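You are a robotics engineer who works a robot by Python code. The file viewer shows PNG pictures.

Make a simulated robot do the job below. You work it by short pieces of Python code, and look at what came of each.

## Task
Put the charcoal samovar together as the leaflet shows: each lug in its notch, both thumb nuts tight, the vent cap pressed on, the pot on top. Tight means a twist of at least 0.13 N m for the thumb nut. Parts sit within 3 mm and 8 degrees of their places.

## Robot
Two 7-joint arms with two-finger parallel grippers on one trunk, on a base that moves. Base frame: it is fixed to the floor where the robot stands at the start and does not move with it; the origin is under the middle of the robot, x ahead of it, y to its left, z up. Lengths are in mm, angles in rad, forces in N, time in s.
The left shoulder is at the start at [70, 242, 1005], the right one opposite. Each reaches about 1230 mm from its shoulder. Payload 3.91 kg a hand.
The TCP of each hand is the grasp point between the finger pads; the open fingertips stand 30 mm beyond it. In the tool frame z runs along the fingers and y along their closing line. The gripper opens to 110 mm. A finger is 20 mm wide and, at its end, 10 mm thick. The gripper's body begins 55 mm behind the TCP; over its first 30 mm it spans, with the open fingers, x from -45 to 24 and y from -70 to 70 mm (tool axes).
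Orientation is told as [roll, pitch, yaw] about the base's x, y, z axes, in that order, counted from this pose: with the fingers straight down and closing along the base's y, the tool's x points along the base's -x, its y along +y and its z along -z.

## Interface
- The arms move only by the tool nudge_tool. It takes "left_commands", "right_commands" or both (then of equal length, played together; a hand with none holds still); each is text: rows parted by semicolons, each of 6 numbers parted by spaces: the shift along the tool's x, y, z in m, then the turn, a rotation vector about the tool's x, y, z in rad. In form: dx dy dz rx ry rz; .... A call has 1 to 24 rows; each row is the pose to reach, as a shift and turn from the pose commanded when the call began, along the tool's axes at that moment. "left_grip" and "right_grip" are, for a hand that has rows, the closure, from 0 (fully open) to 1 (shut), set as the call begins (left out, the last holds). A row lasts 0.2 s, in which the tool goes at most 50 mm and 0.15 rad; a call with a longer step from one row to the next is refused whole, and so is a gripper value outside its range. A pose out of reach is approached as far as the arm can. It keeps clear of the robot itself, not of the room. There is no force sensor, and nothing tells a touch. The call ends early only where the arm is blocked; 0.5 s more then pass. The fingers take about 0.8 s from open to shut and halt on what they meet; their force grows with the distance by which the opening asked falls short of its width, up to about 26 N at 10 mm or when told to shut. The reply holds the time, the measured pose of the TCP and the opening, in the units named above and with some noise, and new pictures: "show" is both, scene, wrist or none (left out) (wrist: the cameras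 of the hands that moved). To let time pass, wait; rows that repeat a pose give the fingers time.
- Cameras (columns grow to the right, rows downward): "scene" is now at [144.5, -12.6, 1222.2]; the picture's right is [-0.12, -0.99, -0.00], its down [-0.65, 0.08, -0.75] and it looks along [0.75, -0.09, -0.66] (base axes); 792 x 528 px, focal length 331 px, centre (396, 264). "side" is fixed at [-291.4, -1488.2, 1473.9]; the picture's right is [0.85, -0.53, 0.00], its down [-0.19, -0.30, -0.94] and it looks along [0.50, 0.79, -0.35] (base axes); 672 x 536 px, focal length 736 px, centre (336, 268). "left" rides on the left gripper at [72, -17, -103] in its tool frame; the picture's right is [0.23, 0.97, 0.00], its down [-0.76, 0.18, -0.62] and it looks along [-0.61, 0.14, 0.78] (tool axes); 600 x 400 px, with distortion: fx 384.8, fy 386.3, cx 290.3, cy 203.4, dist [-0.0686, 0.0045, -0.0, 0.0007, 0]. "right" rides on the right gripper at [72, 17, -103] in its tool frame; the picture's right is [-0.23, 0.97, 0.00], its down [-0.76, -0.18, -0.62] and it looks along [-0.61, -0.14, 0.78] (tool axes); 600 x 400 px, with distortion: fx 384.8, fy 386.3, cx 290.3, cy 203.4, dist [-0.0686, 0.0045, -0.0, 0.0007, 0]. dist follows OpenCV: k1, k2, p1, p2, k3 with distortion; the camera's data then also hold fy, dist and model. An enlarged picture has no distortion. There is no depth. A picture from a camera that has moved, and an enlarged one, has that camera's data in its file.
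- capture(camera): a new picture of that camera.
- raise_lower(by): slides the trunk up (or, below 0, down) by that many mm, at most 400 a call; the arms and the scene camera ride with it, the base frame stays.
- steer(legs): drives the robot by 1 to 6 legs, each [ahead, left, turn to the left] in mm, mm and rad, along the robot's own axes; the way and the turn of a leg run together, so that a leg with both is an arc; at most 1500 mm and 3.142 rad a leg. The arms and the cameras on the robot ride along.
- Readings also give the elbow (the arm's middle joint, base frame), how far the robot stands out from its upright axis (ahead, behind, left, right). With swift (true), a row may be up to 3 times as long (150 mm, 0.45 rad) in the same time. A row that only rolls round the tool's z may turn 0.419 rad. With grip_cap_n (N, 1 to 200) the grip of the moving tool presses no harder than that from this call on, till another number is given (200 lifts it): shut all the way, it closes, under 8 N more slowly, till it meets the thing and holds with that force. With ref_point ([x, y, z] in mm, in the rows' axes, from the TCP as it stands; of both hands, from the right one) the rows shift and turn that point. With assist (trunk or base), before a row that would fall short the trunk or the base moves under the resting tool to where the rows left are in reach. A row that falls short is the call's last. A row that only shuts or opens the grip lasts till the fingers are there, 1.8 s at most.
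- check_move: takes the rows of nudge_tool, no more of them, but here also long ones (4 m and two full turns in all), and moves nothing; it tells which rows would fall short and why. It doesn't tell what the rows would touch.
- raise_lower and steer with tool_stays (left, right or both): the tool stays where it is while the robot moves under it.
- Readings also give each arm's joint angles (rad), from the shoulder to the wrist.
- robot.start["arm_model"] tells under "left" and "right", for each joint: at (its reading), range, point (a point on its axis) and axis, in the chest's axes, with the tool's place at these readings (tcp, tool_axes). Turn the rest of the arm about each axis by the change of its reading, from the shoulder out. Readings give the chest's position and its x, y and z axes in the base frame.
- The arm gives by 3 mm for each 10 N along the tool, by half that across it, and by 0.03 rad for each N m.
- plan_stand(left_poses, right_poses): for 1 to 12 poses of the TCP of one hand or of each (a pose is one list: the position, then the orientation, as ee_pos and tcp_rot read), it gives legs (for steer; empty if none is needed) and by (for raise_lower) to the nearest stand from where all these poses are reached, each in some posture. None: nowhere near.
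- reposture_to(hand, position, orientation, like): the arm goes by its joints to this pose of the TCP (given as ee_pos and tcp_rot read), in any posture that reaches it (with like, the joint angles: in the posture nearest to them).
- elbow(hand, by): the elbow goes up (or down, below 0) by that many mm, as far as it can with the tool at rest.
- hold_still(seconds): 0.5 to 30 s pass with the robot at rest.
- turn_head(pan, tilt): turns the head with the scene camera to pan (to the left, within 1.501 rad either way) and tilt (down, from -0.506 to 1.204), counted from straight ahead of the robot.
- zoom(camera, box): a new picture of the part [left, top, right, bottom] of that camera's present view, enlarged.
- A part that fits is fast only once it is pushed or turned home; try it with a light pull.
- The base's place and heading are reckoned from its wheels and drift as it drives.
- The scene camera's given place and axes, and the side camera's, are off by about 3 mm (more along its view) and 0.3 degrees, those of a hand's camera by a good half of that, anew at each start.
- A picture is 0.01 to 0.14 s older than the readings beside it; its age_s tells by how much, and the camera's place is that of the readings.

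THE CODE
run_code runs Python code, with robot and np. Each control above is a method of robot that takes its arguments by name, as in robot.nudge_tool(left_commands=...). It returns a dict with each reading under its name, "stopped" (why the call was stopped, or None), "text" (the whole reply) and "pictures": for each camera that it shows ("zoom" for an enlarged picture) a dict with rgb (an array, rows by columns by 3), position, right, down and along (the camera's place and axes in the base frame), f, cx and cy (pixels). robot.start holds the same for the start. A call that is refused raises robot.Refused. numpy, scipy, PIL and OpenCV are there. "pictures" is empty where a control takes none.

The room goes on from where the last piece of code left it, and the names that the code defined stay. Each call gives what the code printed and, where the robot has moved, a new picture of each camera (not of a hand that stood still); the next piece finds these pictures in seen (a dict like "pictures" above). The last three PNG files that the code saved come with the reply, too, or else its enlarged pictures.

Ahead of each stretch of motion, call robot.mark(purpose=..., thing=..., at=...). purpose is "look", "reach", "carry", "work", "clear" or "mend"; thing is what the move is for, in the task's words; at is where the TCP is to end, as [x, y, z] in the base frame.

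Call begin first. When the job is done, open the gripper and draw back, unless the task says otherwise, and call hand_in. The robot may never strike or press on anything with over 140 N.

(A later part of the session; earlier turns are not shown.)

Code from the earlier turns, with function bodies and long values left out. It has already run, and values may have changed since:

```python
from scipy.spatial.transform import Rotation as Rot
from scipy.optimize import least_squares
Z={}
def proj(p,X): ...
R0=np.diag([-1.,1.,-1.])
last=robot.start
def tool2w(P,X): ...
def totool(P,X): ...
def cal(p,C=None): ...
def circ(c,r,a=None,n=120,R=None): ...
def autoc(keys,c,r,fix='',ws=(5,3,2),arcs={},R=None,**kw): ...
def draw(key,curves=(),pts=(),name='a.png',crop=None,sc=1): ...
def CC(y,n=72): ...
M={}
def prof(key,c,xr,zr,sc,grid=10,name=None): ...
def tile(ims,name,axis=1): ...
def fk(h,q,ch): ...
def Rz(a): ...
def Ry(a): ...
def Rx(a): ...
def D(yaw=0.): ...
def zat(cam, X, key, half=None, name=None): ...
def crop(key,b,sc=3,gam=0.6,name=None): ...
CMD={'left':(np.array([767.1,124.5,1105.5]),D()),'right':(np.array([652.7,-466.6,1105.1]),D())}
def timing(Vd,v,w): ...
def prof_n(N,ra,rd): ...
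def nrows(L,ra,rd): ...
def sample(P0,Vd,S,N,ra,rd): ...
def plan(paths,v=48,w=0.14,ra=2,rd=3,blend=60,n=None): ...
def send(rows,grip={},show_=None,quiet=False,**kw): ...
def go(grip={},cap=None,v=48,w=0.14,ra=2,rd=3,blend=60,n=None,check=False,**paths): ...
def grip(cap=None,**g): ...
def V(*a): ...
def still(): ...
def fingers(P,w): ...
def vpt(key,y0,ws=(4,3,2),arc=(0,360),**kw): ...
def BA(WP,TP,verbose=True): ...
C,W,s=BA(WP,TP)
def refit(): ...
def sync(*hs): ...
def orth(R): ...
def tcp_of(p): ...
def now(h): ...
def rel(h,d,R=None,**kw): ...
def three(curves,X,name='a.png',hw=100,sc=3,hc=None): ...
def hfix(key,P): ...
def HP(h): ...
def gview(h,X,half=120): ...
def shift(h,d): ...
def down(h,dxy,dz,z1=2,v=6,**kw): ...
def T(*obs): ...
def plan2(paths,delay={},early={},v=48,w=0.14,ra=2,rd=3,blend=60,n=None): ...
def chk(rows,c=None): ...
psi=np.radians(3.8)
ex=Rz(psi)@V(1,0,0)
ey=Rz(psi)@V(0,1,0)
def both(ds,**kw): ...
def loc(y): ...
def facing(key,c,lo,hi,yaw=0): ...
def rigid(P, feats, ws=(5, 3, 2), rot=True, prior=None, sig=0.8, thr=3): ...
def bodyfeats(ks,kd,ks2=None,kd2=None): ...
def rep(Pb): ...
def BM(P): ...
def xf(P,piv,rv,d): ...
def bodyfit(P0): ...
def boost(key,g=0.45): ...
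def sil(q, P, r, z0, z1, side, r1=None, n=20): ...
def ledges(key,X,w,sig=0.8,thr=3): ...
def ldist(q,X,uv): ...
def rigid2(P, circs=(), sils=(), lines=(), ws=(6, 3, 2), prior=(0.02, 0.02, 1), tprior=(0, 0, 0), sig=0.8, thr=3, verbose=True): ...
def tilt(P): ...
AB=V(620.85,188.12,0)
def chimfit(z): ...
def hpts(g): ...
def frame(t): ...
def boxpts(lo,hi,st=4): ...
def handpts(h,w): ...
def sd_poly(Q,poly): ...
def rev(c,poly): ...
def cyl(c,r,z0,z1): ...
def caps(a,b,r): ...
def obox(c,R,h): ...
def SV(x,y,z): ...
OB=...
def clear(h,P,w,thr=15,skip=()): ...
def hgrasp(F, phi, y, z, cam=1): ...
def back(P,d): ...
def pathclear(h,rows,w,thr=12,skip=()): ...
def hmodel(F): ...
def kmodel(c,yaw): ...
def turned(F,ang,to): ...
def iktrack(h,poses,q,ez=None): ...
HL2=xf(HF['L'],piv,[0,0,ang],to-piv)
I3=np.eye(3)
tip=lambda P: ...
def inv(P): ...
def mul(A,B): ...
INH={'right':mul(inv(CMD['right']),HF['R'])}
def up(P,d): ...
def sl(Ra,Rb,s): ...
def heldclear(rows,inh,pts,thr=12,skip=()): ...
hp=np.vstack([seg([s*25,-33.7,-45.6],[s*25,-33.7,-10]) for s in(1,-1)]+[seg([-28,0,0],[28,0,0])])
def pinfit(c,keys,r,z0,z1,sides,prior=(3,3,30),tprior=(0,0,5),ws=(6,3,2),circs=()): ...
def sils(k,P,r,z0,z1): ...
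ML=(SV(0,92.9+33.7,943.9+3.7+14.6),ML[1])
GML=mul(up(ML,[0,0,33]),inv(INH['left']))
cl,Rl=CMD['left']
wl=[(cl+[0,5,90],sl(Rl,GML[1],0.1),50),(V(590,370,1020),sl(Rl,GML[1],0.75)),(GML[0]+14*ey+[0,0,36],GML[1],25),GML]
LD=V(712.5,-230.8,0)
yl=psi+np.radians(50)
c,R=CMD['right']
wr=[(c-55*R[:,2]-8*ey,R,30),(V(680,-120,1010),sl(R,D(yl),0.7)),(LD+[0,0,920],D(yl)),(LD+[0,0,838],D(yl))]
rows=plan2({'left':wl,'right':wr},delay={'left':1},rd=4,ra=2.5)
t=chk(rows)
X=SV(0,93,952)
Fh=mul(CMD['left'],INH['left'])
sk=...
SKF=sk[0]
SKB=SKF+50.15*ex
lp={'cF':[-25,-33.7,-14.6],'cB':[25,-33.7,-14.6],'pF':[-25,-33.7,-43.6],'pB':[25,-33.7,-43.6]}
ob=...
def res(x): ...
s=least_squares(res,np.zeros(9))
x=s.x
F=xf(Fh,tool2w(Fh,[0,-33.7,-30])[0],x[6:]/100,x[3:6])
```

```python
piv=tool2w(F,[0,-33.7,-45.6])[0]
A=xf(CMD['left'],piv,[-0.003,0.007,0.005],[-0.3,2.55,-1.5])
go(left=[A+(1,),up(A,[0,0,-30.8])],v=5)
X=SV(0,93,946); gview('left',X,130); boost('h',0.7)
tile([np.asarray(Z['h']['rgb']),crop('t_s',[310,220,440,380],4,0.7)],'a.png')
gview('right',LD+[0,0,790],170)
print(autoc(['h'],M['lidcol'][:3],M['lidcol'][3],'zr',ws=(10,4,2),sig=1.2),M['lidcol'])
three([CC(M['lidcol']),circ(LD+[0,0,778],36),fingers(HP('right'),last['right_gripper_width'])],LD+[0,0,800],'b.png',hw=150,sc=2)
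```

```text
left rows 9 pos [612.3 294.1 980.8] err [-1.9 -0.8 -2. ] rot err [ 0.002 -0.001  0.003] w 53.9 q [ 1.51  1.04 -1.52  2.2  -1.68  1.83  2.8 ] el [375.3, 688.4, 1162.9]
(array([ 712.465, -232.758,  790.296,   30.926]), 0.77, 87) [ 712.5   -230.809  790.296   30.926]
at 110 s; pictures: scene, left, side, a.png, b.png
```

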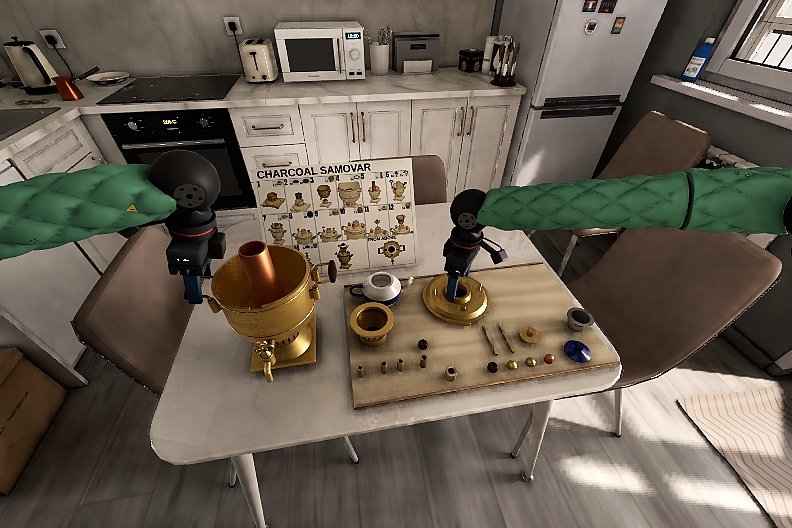

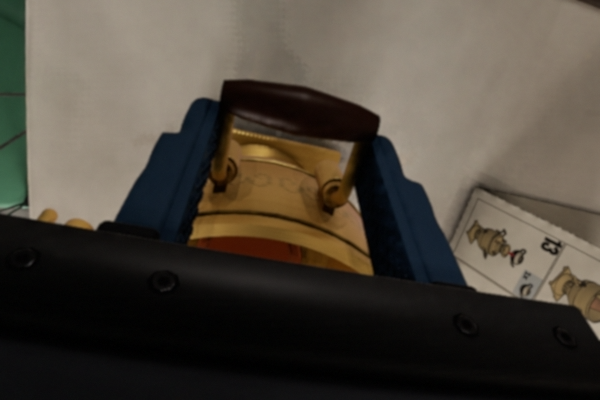

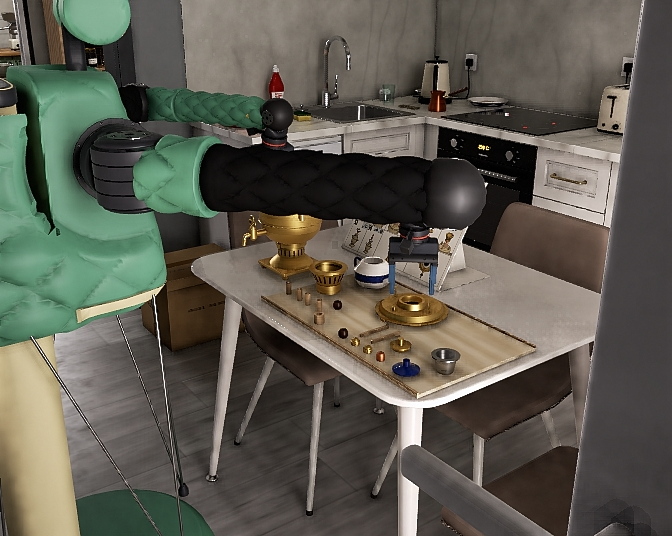

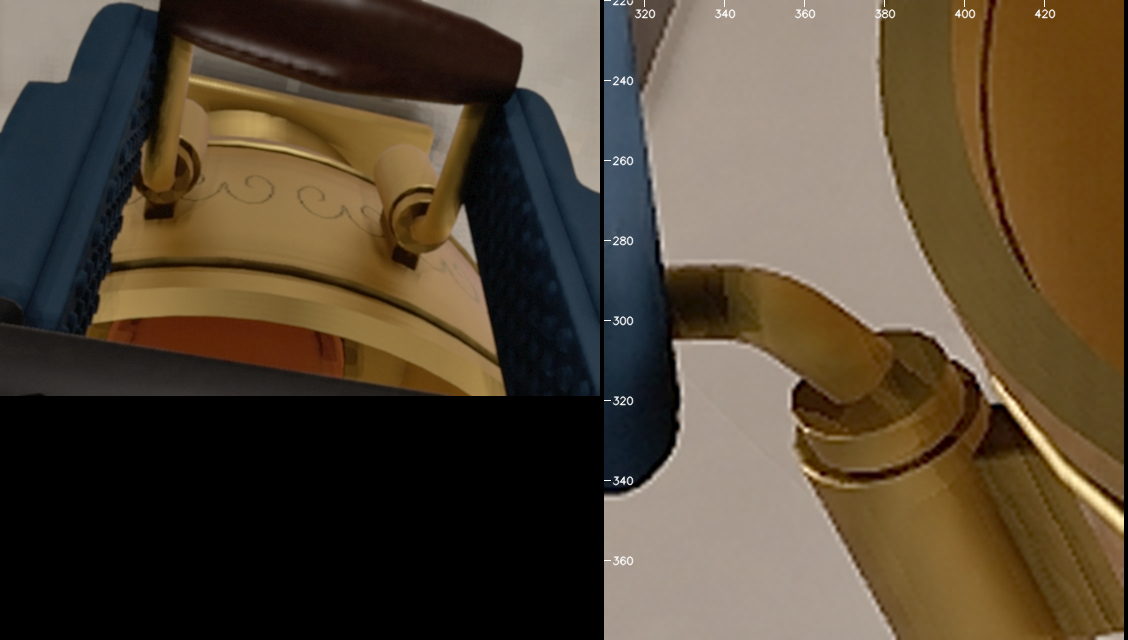

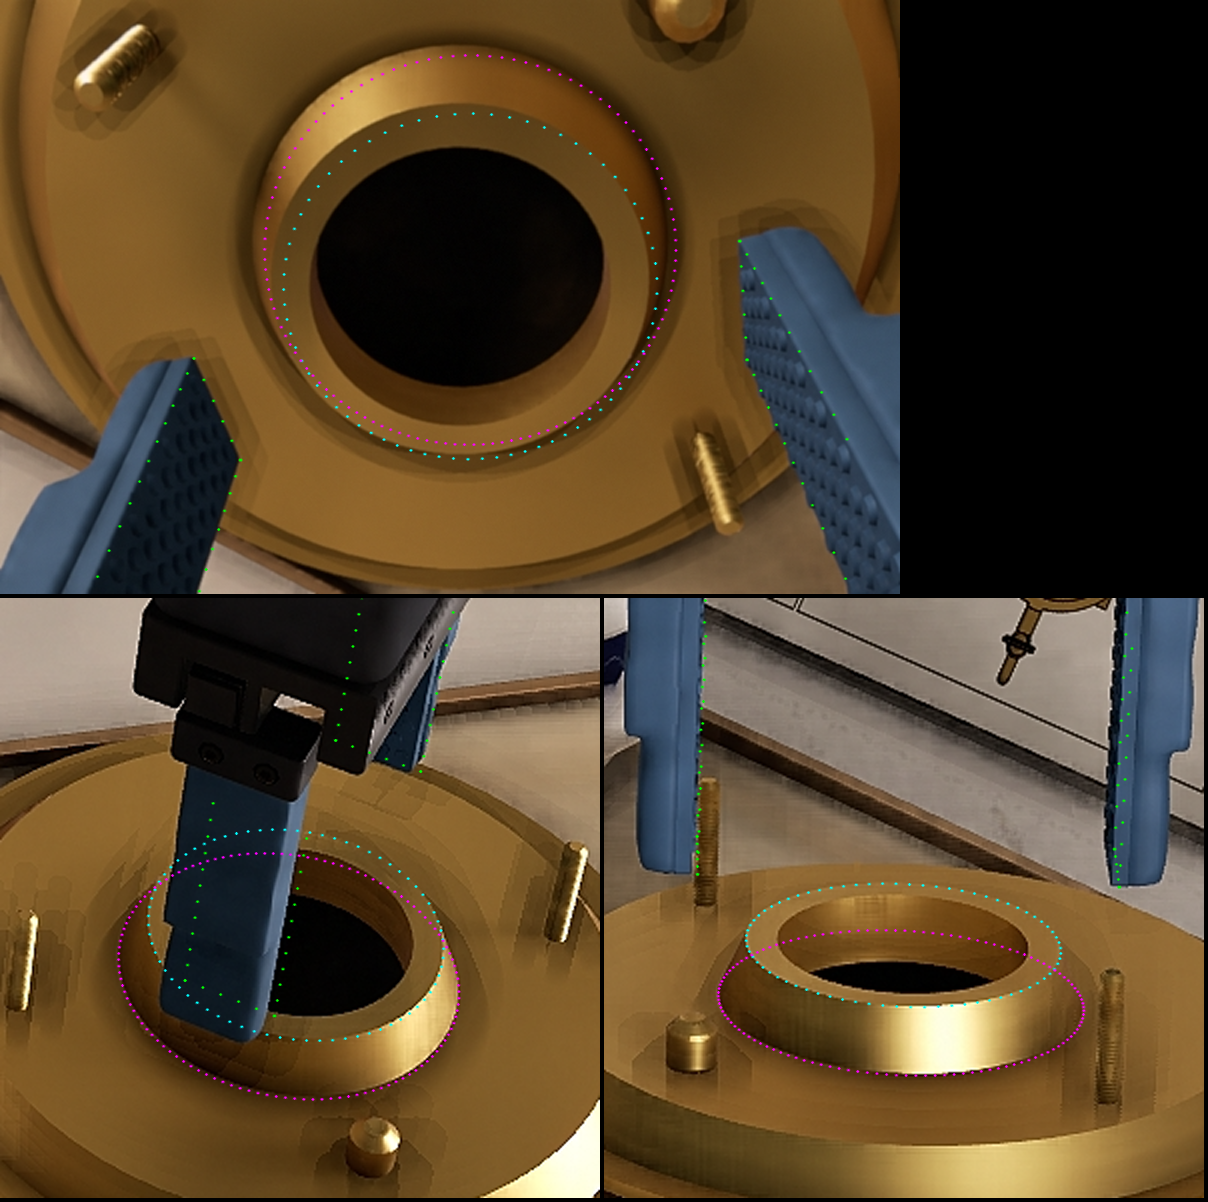

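```python
shift('right',[0,1.9,0])
robot.mark(purpose='clear',thing='left handle',at=[590,440,1070])
grip(left=70)
cl,Rl=CMD['left']
robot.mark(purpose='reach',thing='lid',at=list(LD+[0,0,809.5]))
rows=plan2({'left':[(cl-55*Rl[:,2]+10*ey,Rl,30),(V(590,450,1070),sl(Rl,Rz(psi-np.pi/2)@R0,1))],'right':[(LD+[0,0,809.6],D(yl))]})
print(pathclear('left',rows['left'],70),chk(rows))
send(rows)
grip(right=0)
gview('right',LD+[0,0,790],170); Z['lid0']=Z['h']
print(autoc(['h'],M['lidcol'][:3],M['lidcol'][3],'zr',ws=(10,4,2),sig=1.2),autoc(['t_s','t_d'],M['lidcol'][:3],M['lidcol'][3],'r',ws=(4,2)),M['lidcol'])
three([CC(M['lidcol']),circ(LD+[0,0,778],36),fingers(HP('right'),last['right_gripper_width'])],LD+[0,0,790],'b.png',hw=150,sc=2)
```

```text
left rows 1 pos [612.5 294.3 980.8] err [-1.7 -0.6 -2. ] rot err [-0.    -0.     0.002] w 70.2 q [ 1.51  1.04 -1.52  2.2  -1.68  1.83  2.8 ] el [377.1, 688.4, 1161.2]
{} every row is in reach
left rows 7 pos [ 589.3  448.4 1068.7] err [-0.7 -1.6 -1.3] rot err [0.004 0.001 0.004] w 70.2 q [ 1.53  1.39 -1.34  2.16 -1.48  1.73  2.42] el [206.3, 766.6, 1183.7]
right rows 7 pos [ 711.6 -232.4  808. ] err [-0.9 -1.6 -1.6] rot err [ 0.003 -0.003  0.004] w 80.4 q [ 1.56  0.87 -1.9   1.92  1.44 -1.25  0.14] el [447.9, -634.2, 1163.6]
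right rows 1 pos [ 710.8 -232.4  811.2] err [-1.7 -1.6  1.6] rot err [ 0.    -0.003  0.004] w 67.8 q [ 1.57  0.87 -1.9   1.92  1.44 -1.25  0.14] el [445.7, -631.4, 1166.3]
(array([ 712.579, -230.655,  790.296,   30.926]), 0.51, 49) (array([ 712.229, -230.55 ,  790.286,   30.926]), 0.21, 150) [ 712.5   -230.809  790.296   30.926]
at 115 s; pictures: scene, right, left, side, b.png
```

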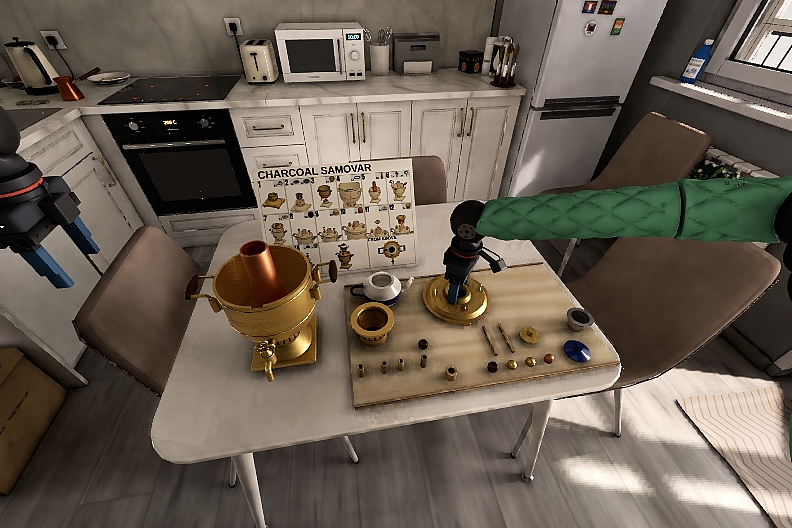

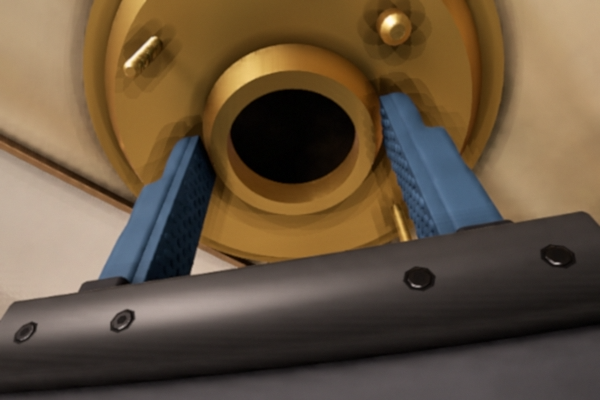

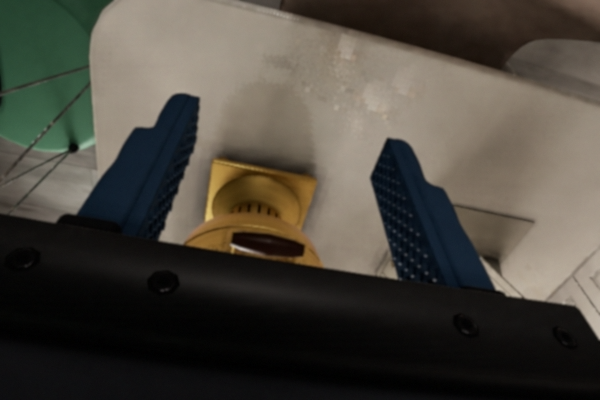

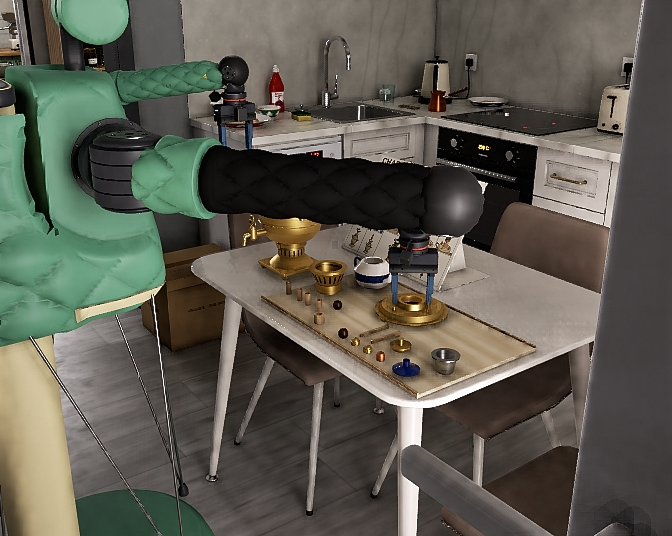

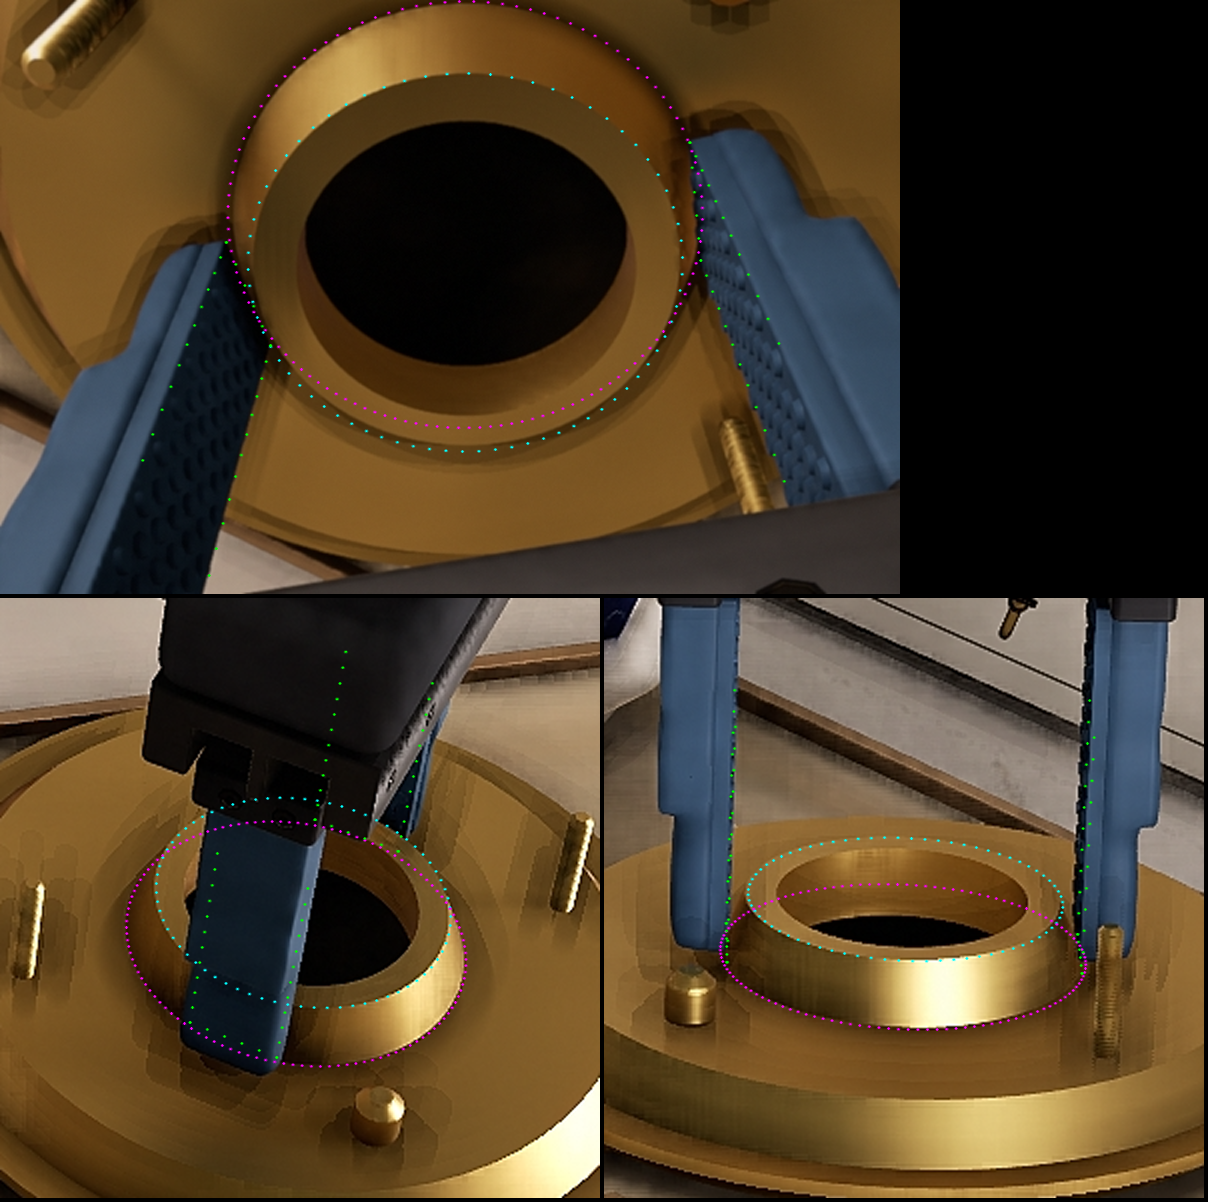

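```python
robot.mark(purpose='carry',thing='lid',at=list(AB+[0,0,1021]))
rel('right',[0,0,25],v=12)
gview('right',LD+[0,0,815],170)
print(autoc(['h'],M['lidcol'][:3]+[0,0,25],M['lidcol'][3],'zr',ws=(10,4,2),sig=1.2))
def lidfit(P,ks='t_s',kd='t_d',ws=(6,3,2)):
    C_=[(k,[0,0,0],r,(0,360),80) for k in(ks,kd) for r in(30.93,24.69)]+[(k,[0,0,ZF],86,facing(k,P[0],-75,75),100) for k in(ks,kd)]+[(k,[0,0,ZD],RD,facing(k,P[0],-75,75),100) for k in(ks,kd)]
    return rigid2(P,C_,prior=(0.02,0.02,30),ws=ws)
y,m,n=autoc(['L_s','B_d','P_s2'],LD+[0,0,766.5],86,'xy',ws=(3,2,2),arcs={'L_s':(150,270),'B_d':(170,290),'P_s2':(150,300)}); print('flange',y,m,n); ZF=y[2]-790.3
y,m,n=autoc(['L_s','B_d','P_s2'],LD+[0,0,778],70,'xy',ws=(3,2,2),arcs={'L_s':(150,270),'B_d':(170,290),'P_s2':(150,300)}); print('deck',y,m,n); ZD=y[2]-790.3; RD=y[3]
zat('scene',LD+[0,0,800],'t_s');zat('side',LD+[0,0,800],'t_d')
Pl=lidfit((LD+[0,0,815],I3)); print(Pl[0],tilt(Pl))
def LM(P): return [circ(tool2w(P,[0,0,z])[0],r,R=P[1],n=100) for z,r in((0,30.93),(0,24.69),(ZF,86),(ZD,RD))]
tile([draw(k,LM(Pl),name=None) for k in('t_s','t_d')],'a.png');
```

```text
right rows 5 pos [ 710.  -231.2  832.1] err [-2.5 -0.4 -2.5] rot err [-0.002 -0.001  0.002] w 0.0 q [ 1.58  0.88 -1.88  1.94  1.46 -1.28  0.14] el [442.2, -635.2, 1170.2]
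(array([ 712.503, -231.093,  815.296,   30.926]), 0.52, 16)
flange [ 712.5   -230.8    767.338   86.381] 0.25 225
deck [ 712.5   -230.8    778.305   69.858] 0.25 252
res [(-0.1, 1.5, 12), (0.06, 0.56, 11), (0.03, 0.75, 27), (-0.47, 0.75, 20), (-0.42, 0.83, 21), (-0.27, 0.56, 17), (0.33, 1.01, 22), (0.09, 1.05, 18)]
[ 711.913 -230.271  815.05 ] [ 0.017  0.002 -0.   ]
at 116 s; pictures: scene, right, side, a.png
```

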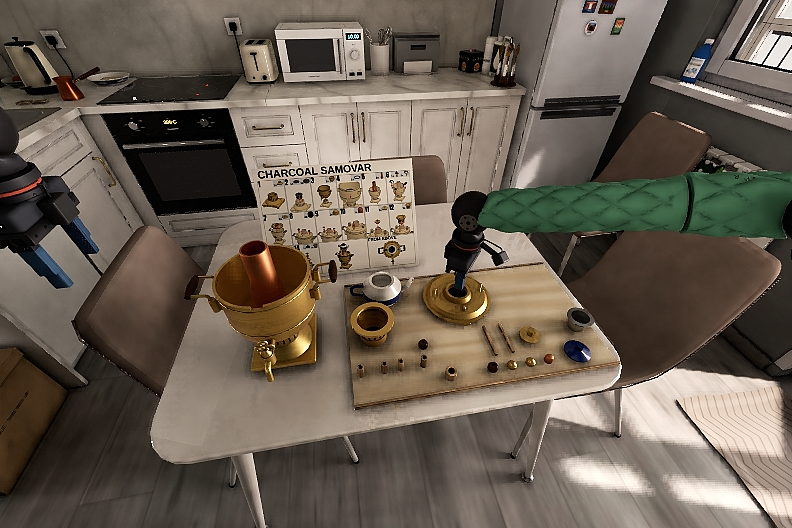

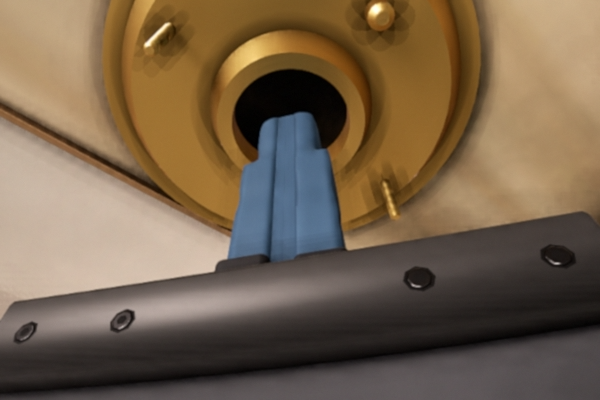

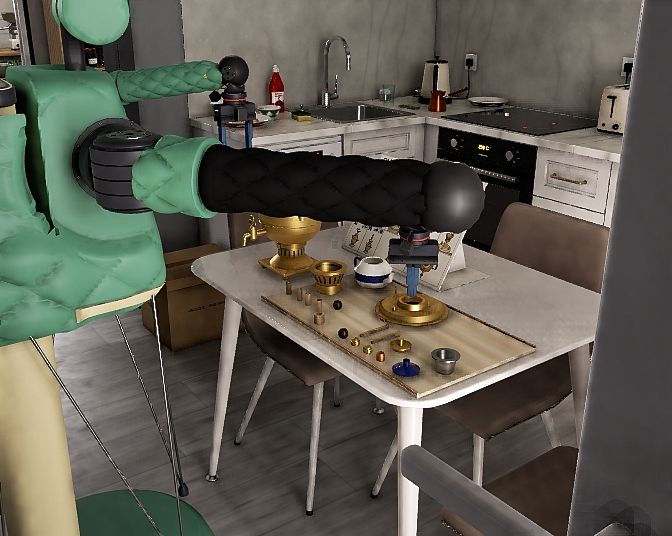

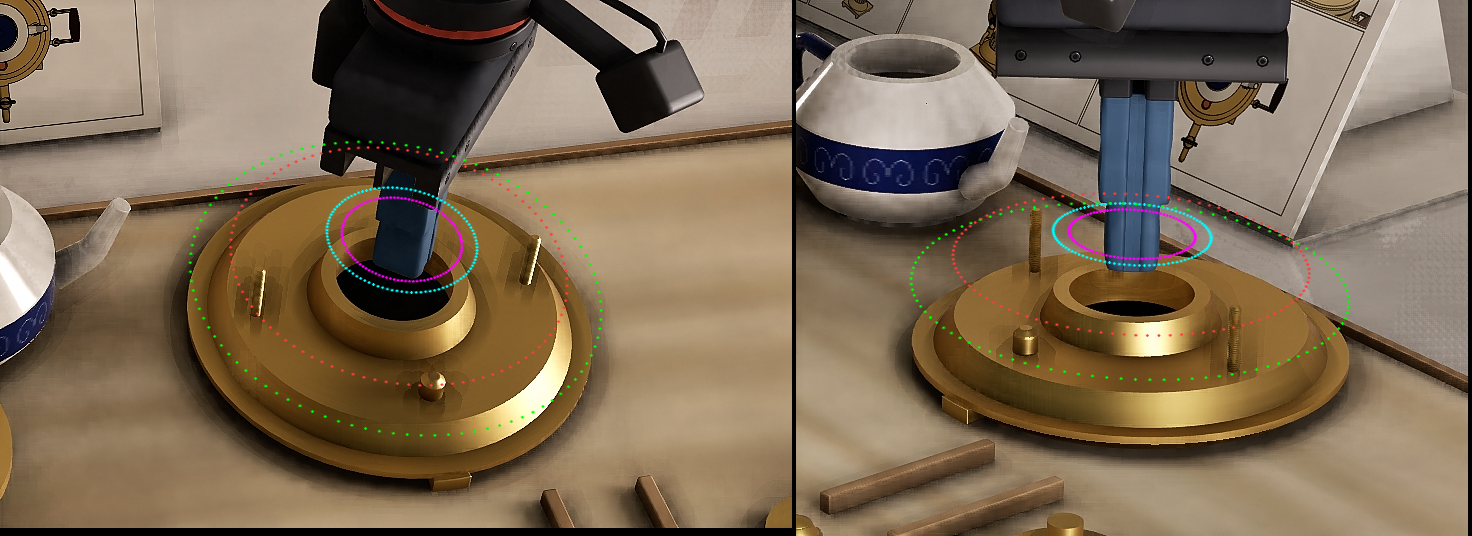

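```python
Pl=lidfit((LD+[0,0,790.3],I3),ws=(4,2,2)); print(Pl[0],tilt(Pl))
zat('right',V(716,-290,795),'h',70);hfix('h',HP('right'))
ST={}
for n,c in(('R',W['studR']),('L',W['studL'])):
    P=pinfit(np.r_[c[:2],778.3],0,2.3,6,23,[('t_s',1),('t_s',-1),('t_d',1),('t_d',-1)],prior=(30,30,30),ws=(3,2,2)); ST[n]=P[0]; print(n,P[0],totool((Pl[0],Rz(psi)),P[0]))
VP=pinfit(np.r_[W['ventpost'][:2],778.3],0,5,2,7,[('t_s',1),('t_s',-1),('t_d',1),('t_d',-1)],prior=(30,30,30),ws=(3,2,2))[0]; print('vent post',VP,totool((Pl[0],Rz(psi)),VP))
tile([prof('t_d',ST['R'],(-15,15),(770,815),14,5),prof('t_d',VP,(-15,15),(770,815),14,5),prof('B_d',W['knob1'],(-15,15),(750,795),14,5)],'a.png');
```

```text
res [(0.24, 0.24, 70), (0.24, 0.24, 64), (-0.0, 0.02, 69), (0.0, 0.02, 71), (-0.5, 0.5, 80), (-0.27, 0.27, 96), (0.25, 0.25, 91), (-0.0, 0.02, 97)]
[ 712.887 -230.871  790.265] [ 0.    -0.003  0.   ]
res [(-0.01, 0.01, 20), (0.24, 0.24, 20), (0.25, 0.5, 20), (-0.25, 0.37, 20)]
R [ 716.113 -290.996  778.3  ] [[ -0.766 -60.207 -11.965]]
res [(0.26, 0.26, 20), (-0.49, 0.49, 20), (-0.0, 0.25, 20), (-0.0, 0.25, 20)]
L [ 709.469 -171.37   778.3  ] [[  0.532  59.597 -11.965]]
res [(0.25, 0.25, 20), (-1.26, 1.26, 13), (-0.01, 0.01, 14), (-0.01, 0.01, 20)]
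vent post [ 658.995 -233.679  778.3  ] [[-53.96    0.77  -11.965]]
at 116 s; pictures: a.png
```

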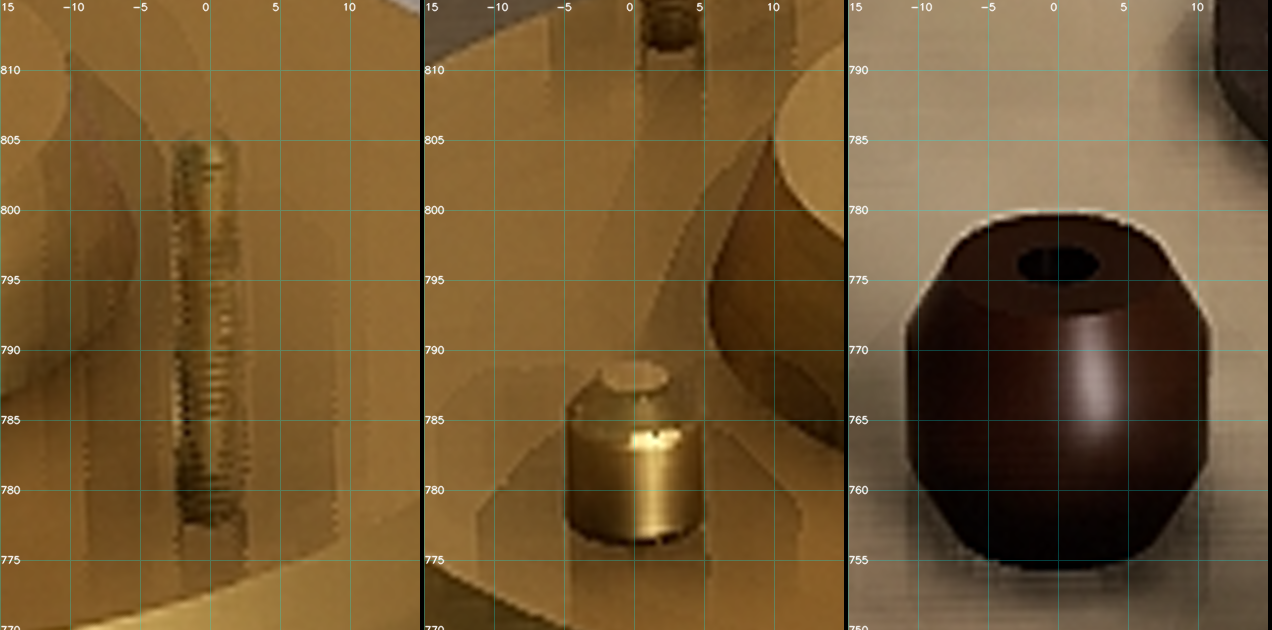

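```python
yl0=np.arctan2(ST['R'][0]-ST['L'][0],ST['L'][1]-ST['R'][1]); print(np.degrees(yl0))
PLid=(V(712.8,-230.95,790.3),Rz(yl0))
SR=ST['R']*[1,1,0]; c,R=CMD['right']
robot.mark(purpose='mend',thing='lid',at=list(SR+[0,0,810.2]))
go(right=[(c+[1,-15,14],sl(R,D(yl0),0.3),10),(SR+[0,0,850],D(yl0),10),(SR+[0,0,810.2],D(yl0))],grip={'right':17},v=22)
gview('right',SR+[0,0,792],110)
three([circ(SR+[0,0,778.3],2.4,n=12),circ(SR+[0,0,804.7],2.4,n=12),fingers(HP('right'),last['right_gripper_width'])],SR+[0,0,792],'b.png',hw=75,sc=4)
```

```text
3.179276972872729
right rows 11 pos [ 715.3 -293.1  807.8] err [-0.8 -2.1 -2.4] rot err [ 0.001  0.005 -0.002] w 16.8 q [ 1.51  0.96 -1.83  1.91  1.43 -1.29  0.92] el [407.6, -662.5, 1148.0]
at 119 s; pictures: scene, right, side, b.png
```

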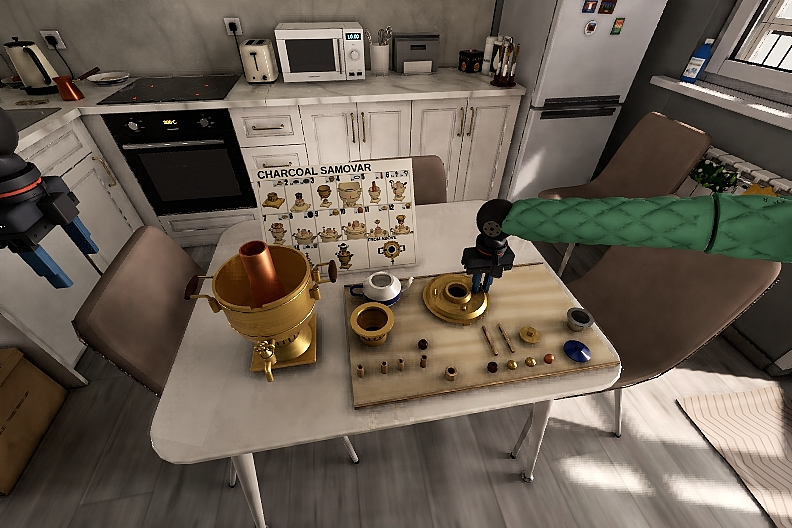

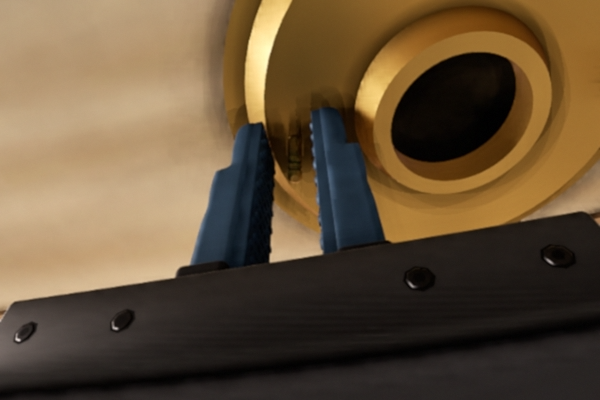

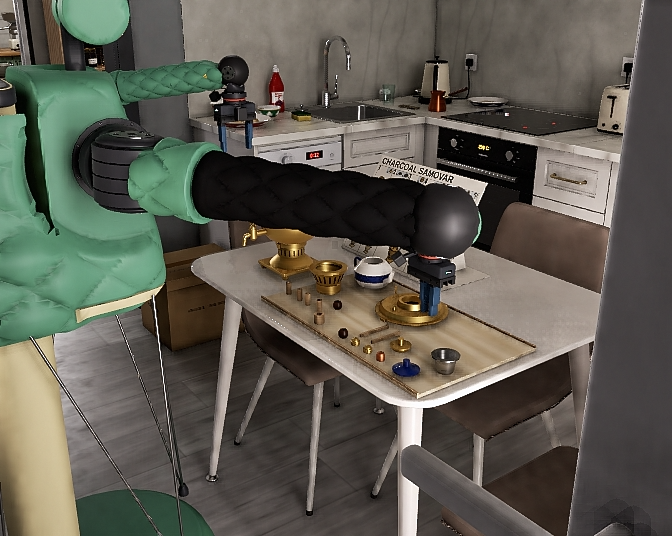

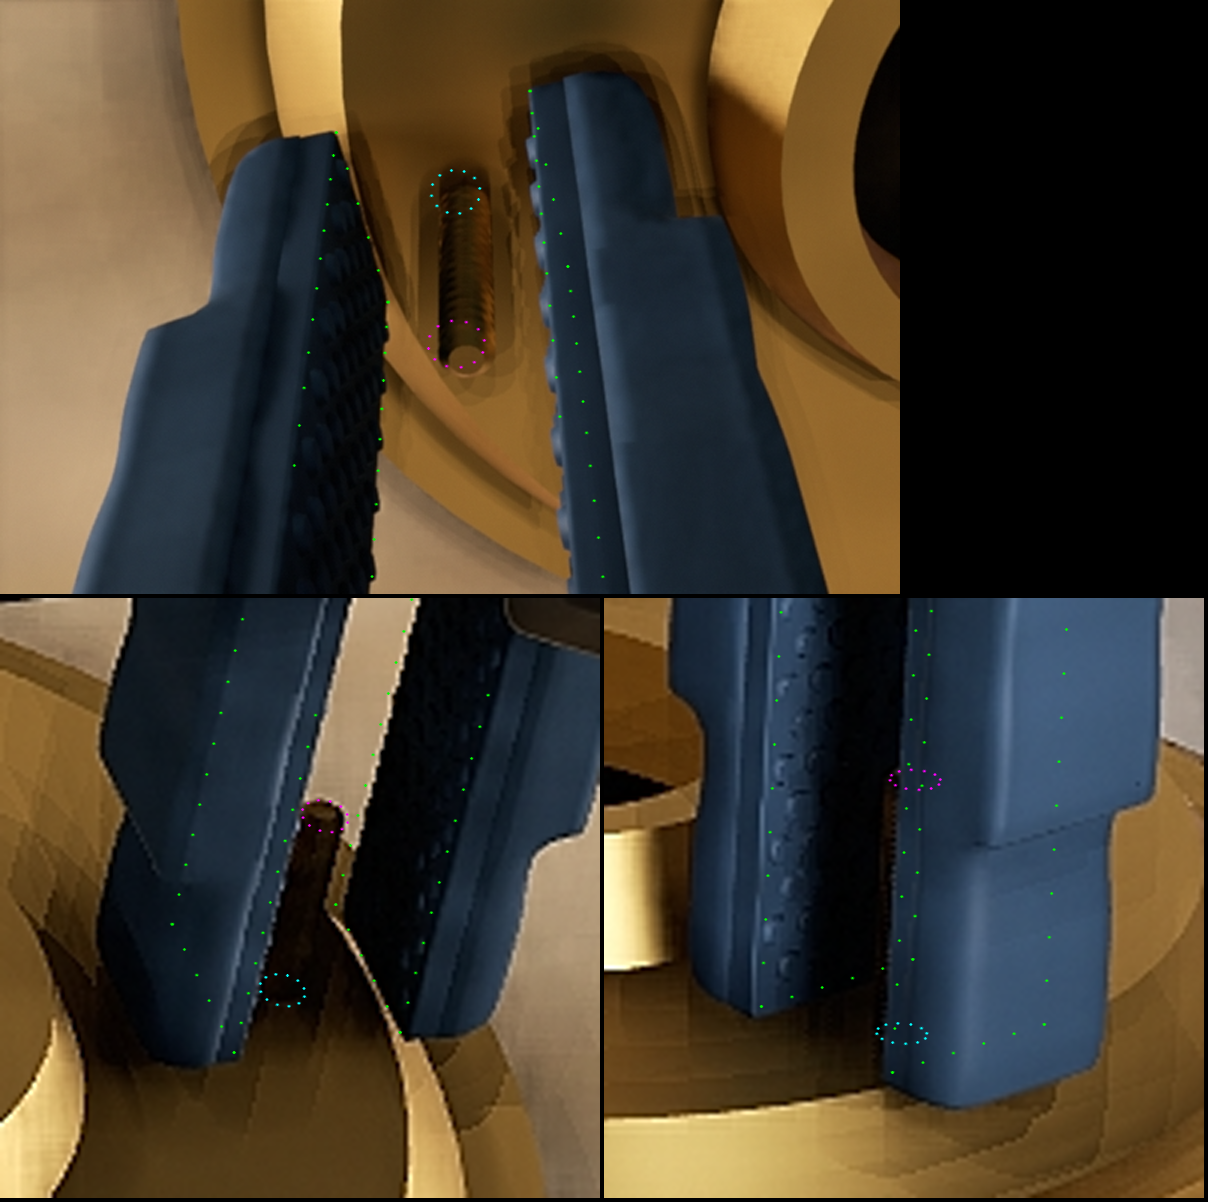

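```python
shift('right',[-0.5,-0.6,-0.5])
grip(right=0)
robot.mark(purpose='carry',thing='lid',at=list(SV(0,-60,1021)))
rel('right',[0,0,25],v=10)
zat('scene',LD+[0,0,800],'t_s');zat('side',LD+[0,0,800],'t_d')
Pl=lidfit((PLid[0]+[0,0,23],Rx(-0.02)),ws=(8,4,2,2)); print(Pl[0],tilt(Pl))
tile([draw(k,LM(Pl),name=None) for k in('t_s','t_d')],'a.png');
```

```text
right rows 1 pos [ 715.8 -293.3  807.8] err [ 0.2 -1.7 -1.9] rot err [ 0.    -0.001 -0.001] w 4.3 q [ 1.51  0.96 -1.83  1.91  1.42 -1.28  0.92] el [407.5, -666.3, 1146.3]
right rows 5 pos [ 715.4 -292.3  831.3] err [-0.2 -0.7 -3.4] rot err [-0.004  0.002 -0.003] w 4.3 q [ 1.53  0.97 -1.81  1.92  1.44 -1.32  0.92] el [402.7, -670.2, 1155.7]
res [(0.24, 0.24, 75), (0.0, 0.24, 80), (-0.01, 0.26, 64), (-0.01, 0.26, 70), (-0.5, 0.5, 92), (-0.25, 0.25, 94), (0.49, 0.49, 92), (-0.0, 0.25, 99)]
[ 712.964 -231.961  814.108] [-0.005 -0.003 -0.   ]
at 121 s; pictures: scene, right, side, a.png
```

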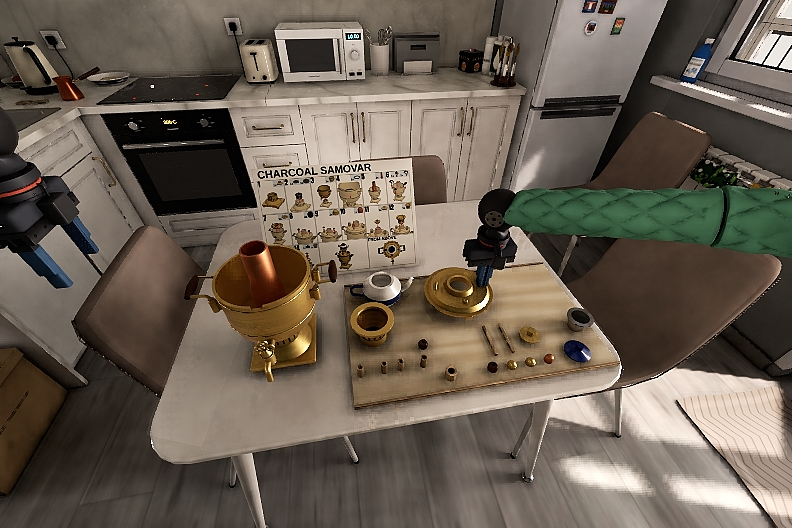

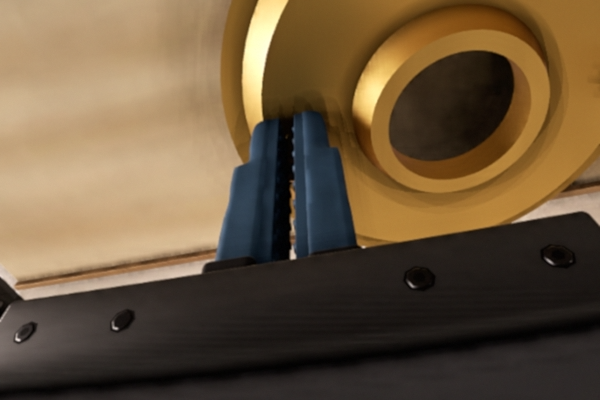

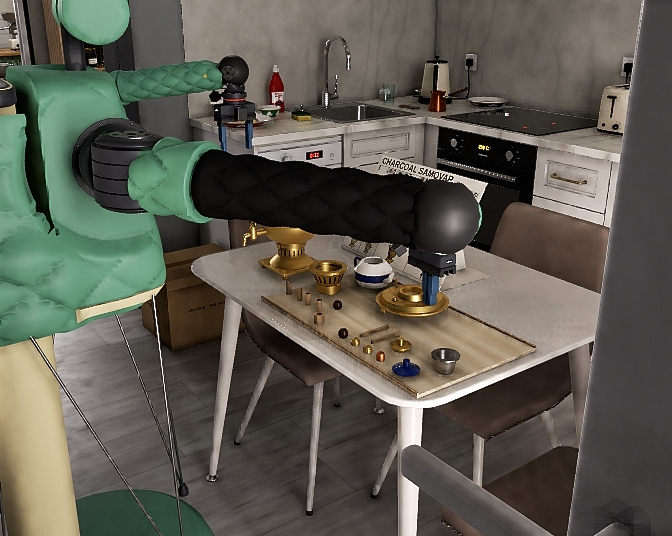

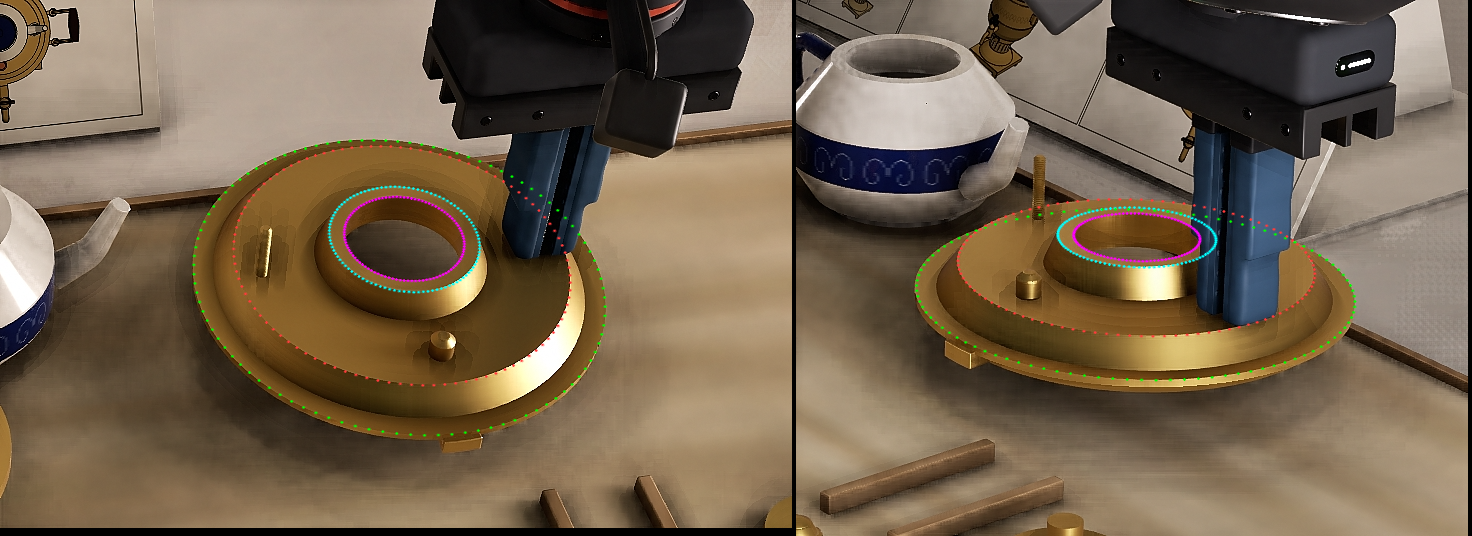

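```python
INH['right']=mul(inv(CMD['right']),(Pl[0],Pl[1]@Rz(yl0)))
def lidto(z,d=(0,0,0)): return mul((AB+[0,0.15,z]+np.array(d,float),Ry(-0.002)@Rz(psi)),inv(INH['right']))
c,R=CMD['right']
wr=[(c+[-5,25,150],R,80),lidto(1090,(35,-170,0))+(80,),lidto(1092)+(20,),lidto(1070)]
rows=plan2({'right':wr},v=42,ra=4,rd=4.5)
OB['hR']=caps(SV(-28,-126.6,962.2),SV(28,-126.6,962.2),8.5);OB['hL']=caps(SV(-28,126.6,962.2),SV(28,126.6,962.2),8.5)
lpts=np.vstack([circ([0,0,-32],r) for r in(20,40,60,80)]+[circ([0,0,-25],87)])
print(len(rows['right']),heldclear(rows['right'],INH['right'],lpts,20,('lid',)),chk(rows))
send(rows)
zat('scene',AB+[0,0,1030],'t_s',80);zat('side',AB+[0,0,1030],'t_d')
Pl=lidfit((AB+[0,0,1069],I3),ws=(8,4,2,2)); print(Pl[0],tilt(Pl))
tile([draw(k,LM(Pl)+[circ(AB+[0,0,974.8],86.29,n=150)],name=None) for k in('t_s','t_d')],'a.png');
```

```text
18 {'chim': (3.5, 17)} every row is in reach
right rows 18 pos [ 623.1  126.8 1086.9] err [-1.1 -1.8 -3.4] rot err [-0.002 -0.001 -0.002] w 4.3 q [ 1.85  0.32 -1.66  1.91  1.81 -1.47  1.51] el [574.7, -378.1, 1319.5]
res [(0.0, 0.25, 79), (0.0, 0.24, 71), (-0.24, 0.48, 34), (0.25, 0.73, 35), (-0.51, 0.51, 94), (-0.25, 0.25, 98), (0.5, 0.5, 95), (0.01, 0.25, 88)]
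[ 620.976  187.851 1069.302] [ 0.003 -0.008  0.   ]
at 125 s; pictures: scene, right, side, a.png
```

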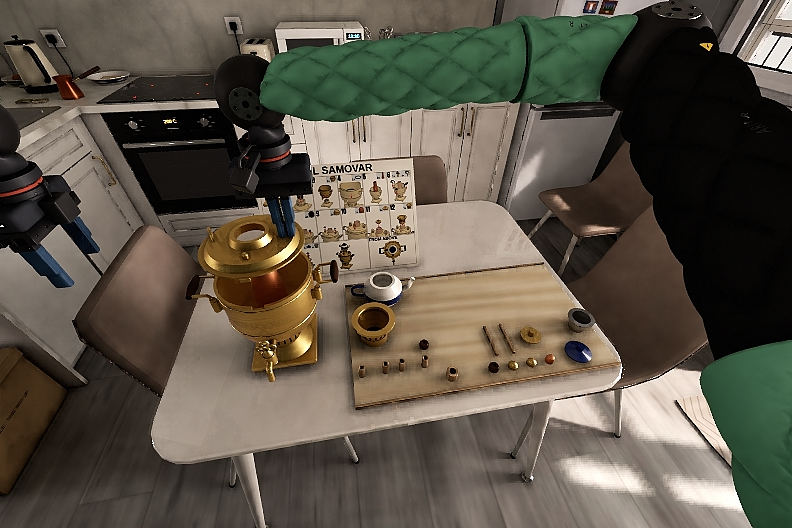

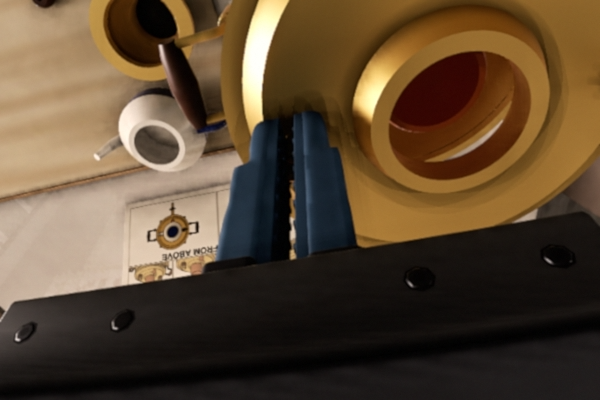

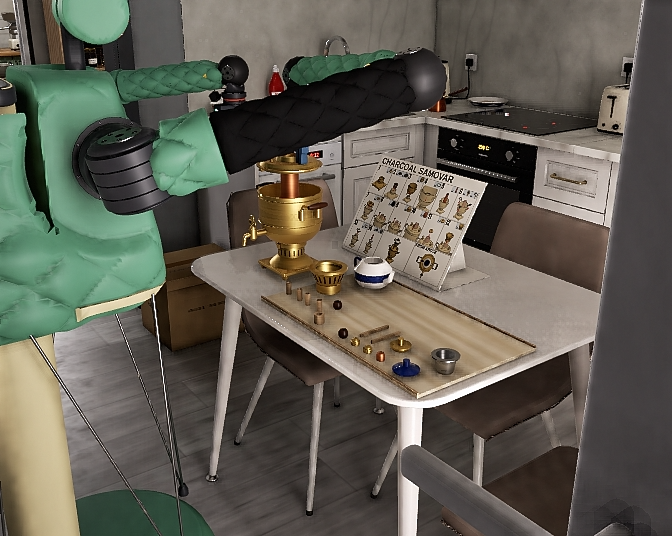

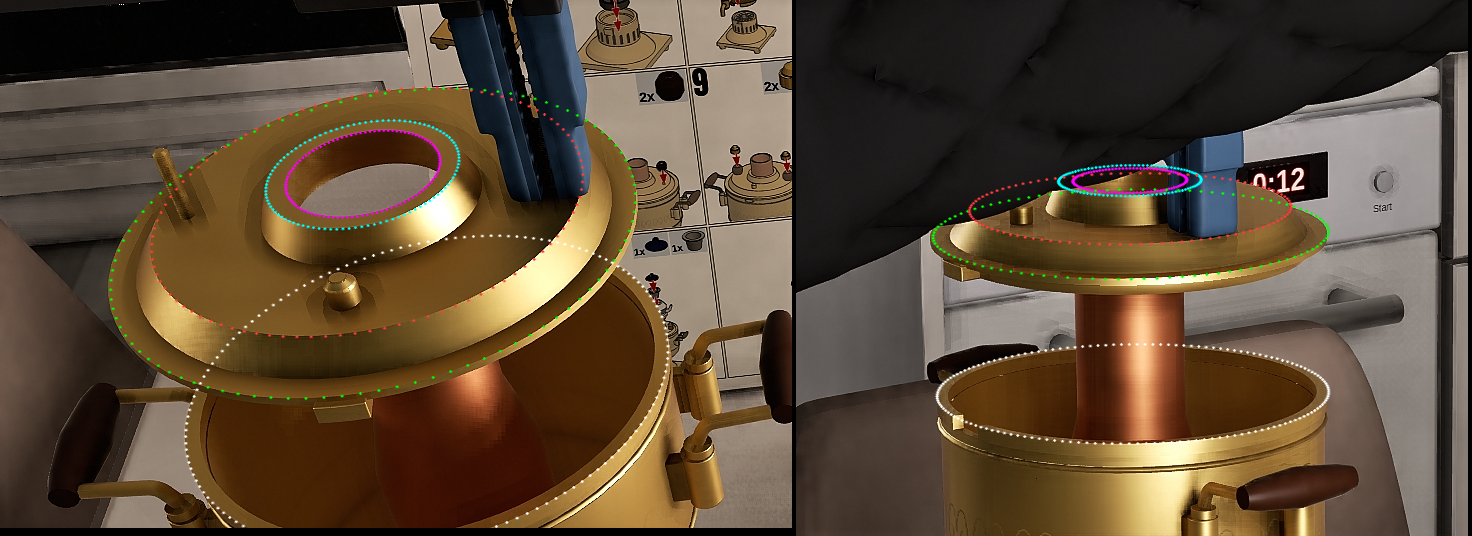

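```python
A=xf(CMD['right'],Pl[0],[-0.002,0.005,0],[-0.15,0.5,-6])
go(right=[A+(3,),up(A,[0,0,-52.5])],v=9)
zat('scene',AB+[0,0,990],'t_s',80);zat('side',AB+[0,0,990],'t_d')
Pl=lidfit((AB+[0,0,1010.8],I3),ws=(6,4,2,2)); print(Pl[0],tilt(Pl))
zat('scene',SV(-86,0,975),'n_s')
tile([draw(k,LM(Pl),name=None) for k in('t_s','t_d')],'a.png')
tile([crop('n_s',[320,200,480,320],5,0.8),crop('t_d',[130,260,230,360],6,0.8)],'b.png');
```

```text
right rows 9 pos [ 622.6  128.3 1029.7] err [-1.5 -0.8 -2.2] rot err [-0.002  0.002  0.004] w 4.3 q [ 1.79  0.31 -1.71  1.92  1.74 -1.43  1.51] el [584.5, -371.4, 1288.7]
res [(0.27, 0.49, 54), (-0.0, 0.25, 42), (-0.26, 0.5, 42), (-0.5, 0.75, 41), (-0.5, 0.5, 93), (-0.24, 0.25, 96), (0.26, 0.27, 94), (0.01, 0.25, 92)]
[ 620.243  188.207 1011.411] [-0.002  0.002 -0.   ]
at 127 s; pictures: scene, right, side, a.png, b.png
```

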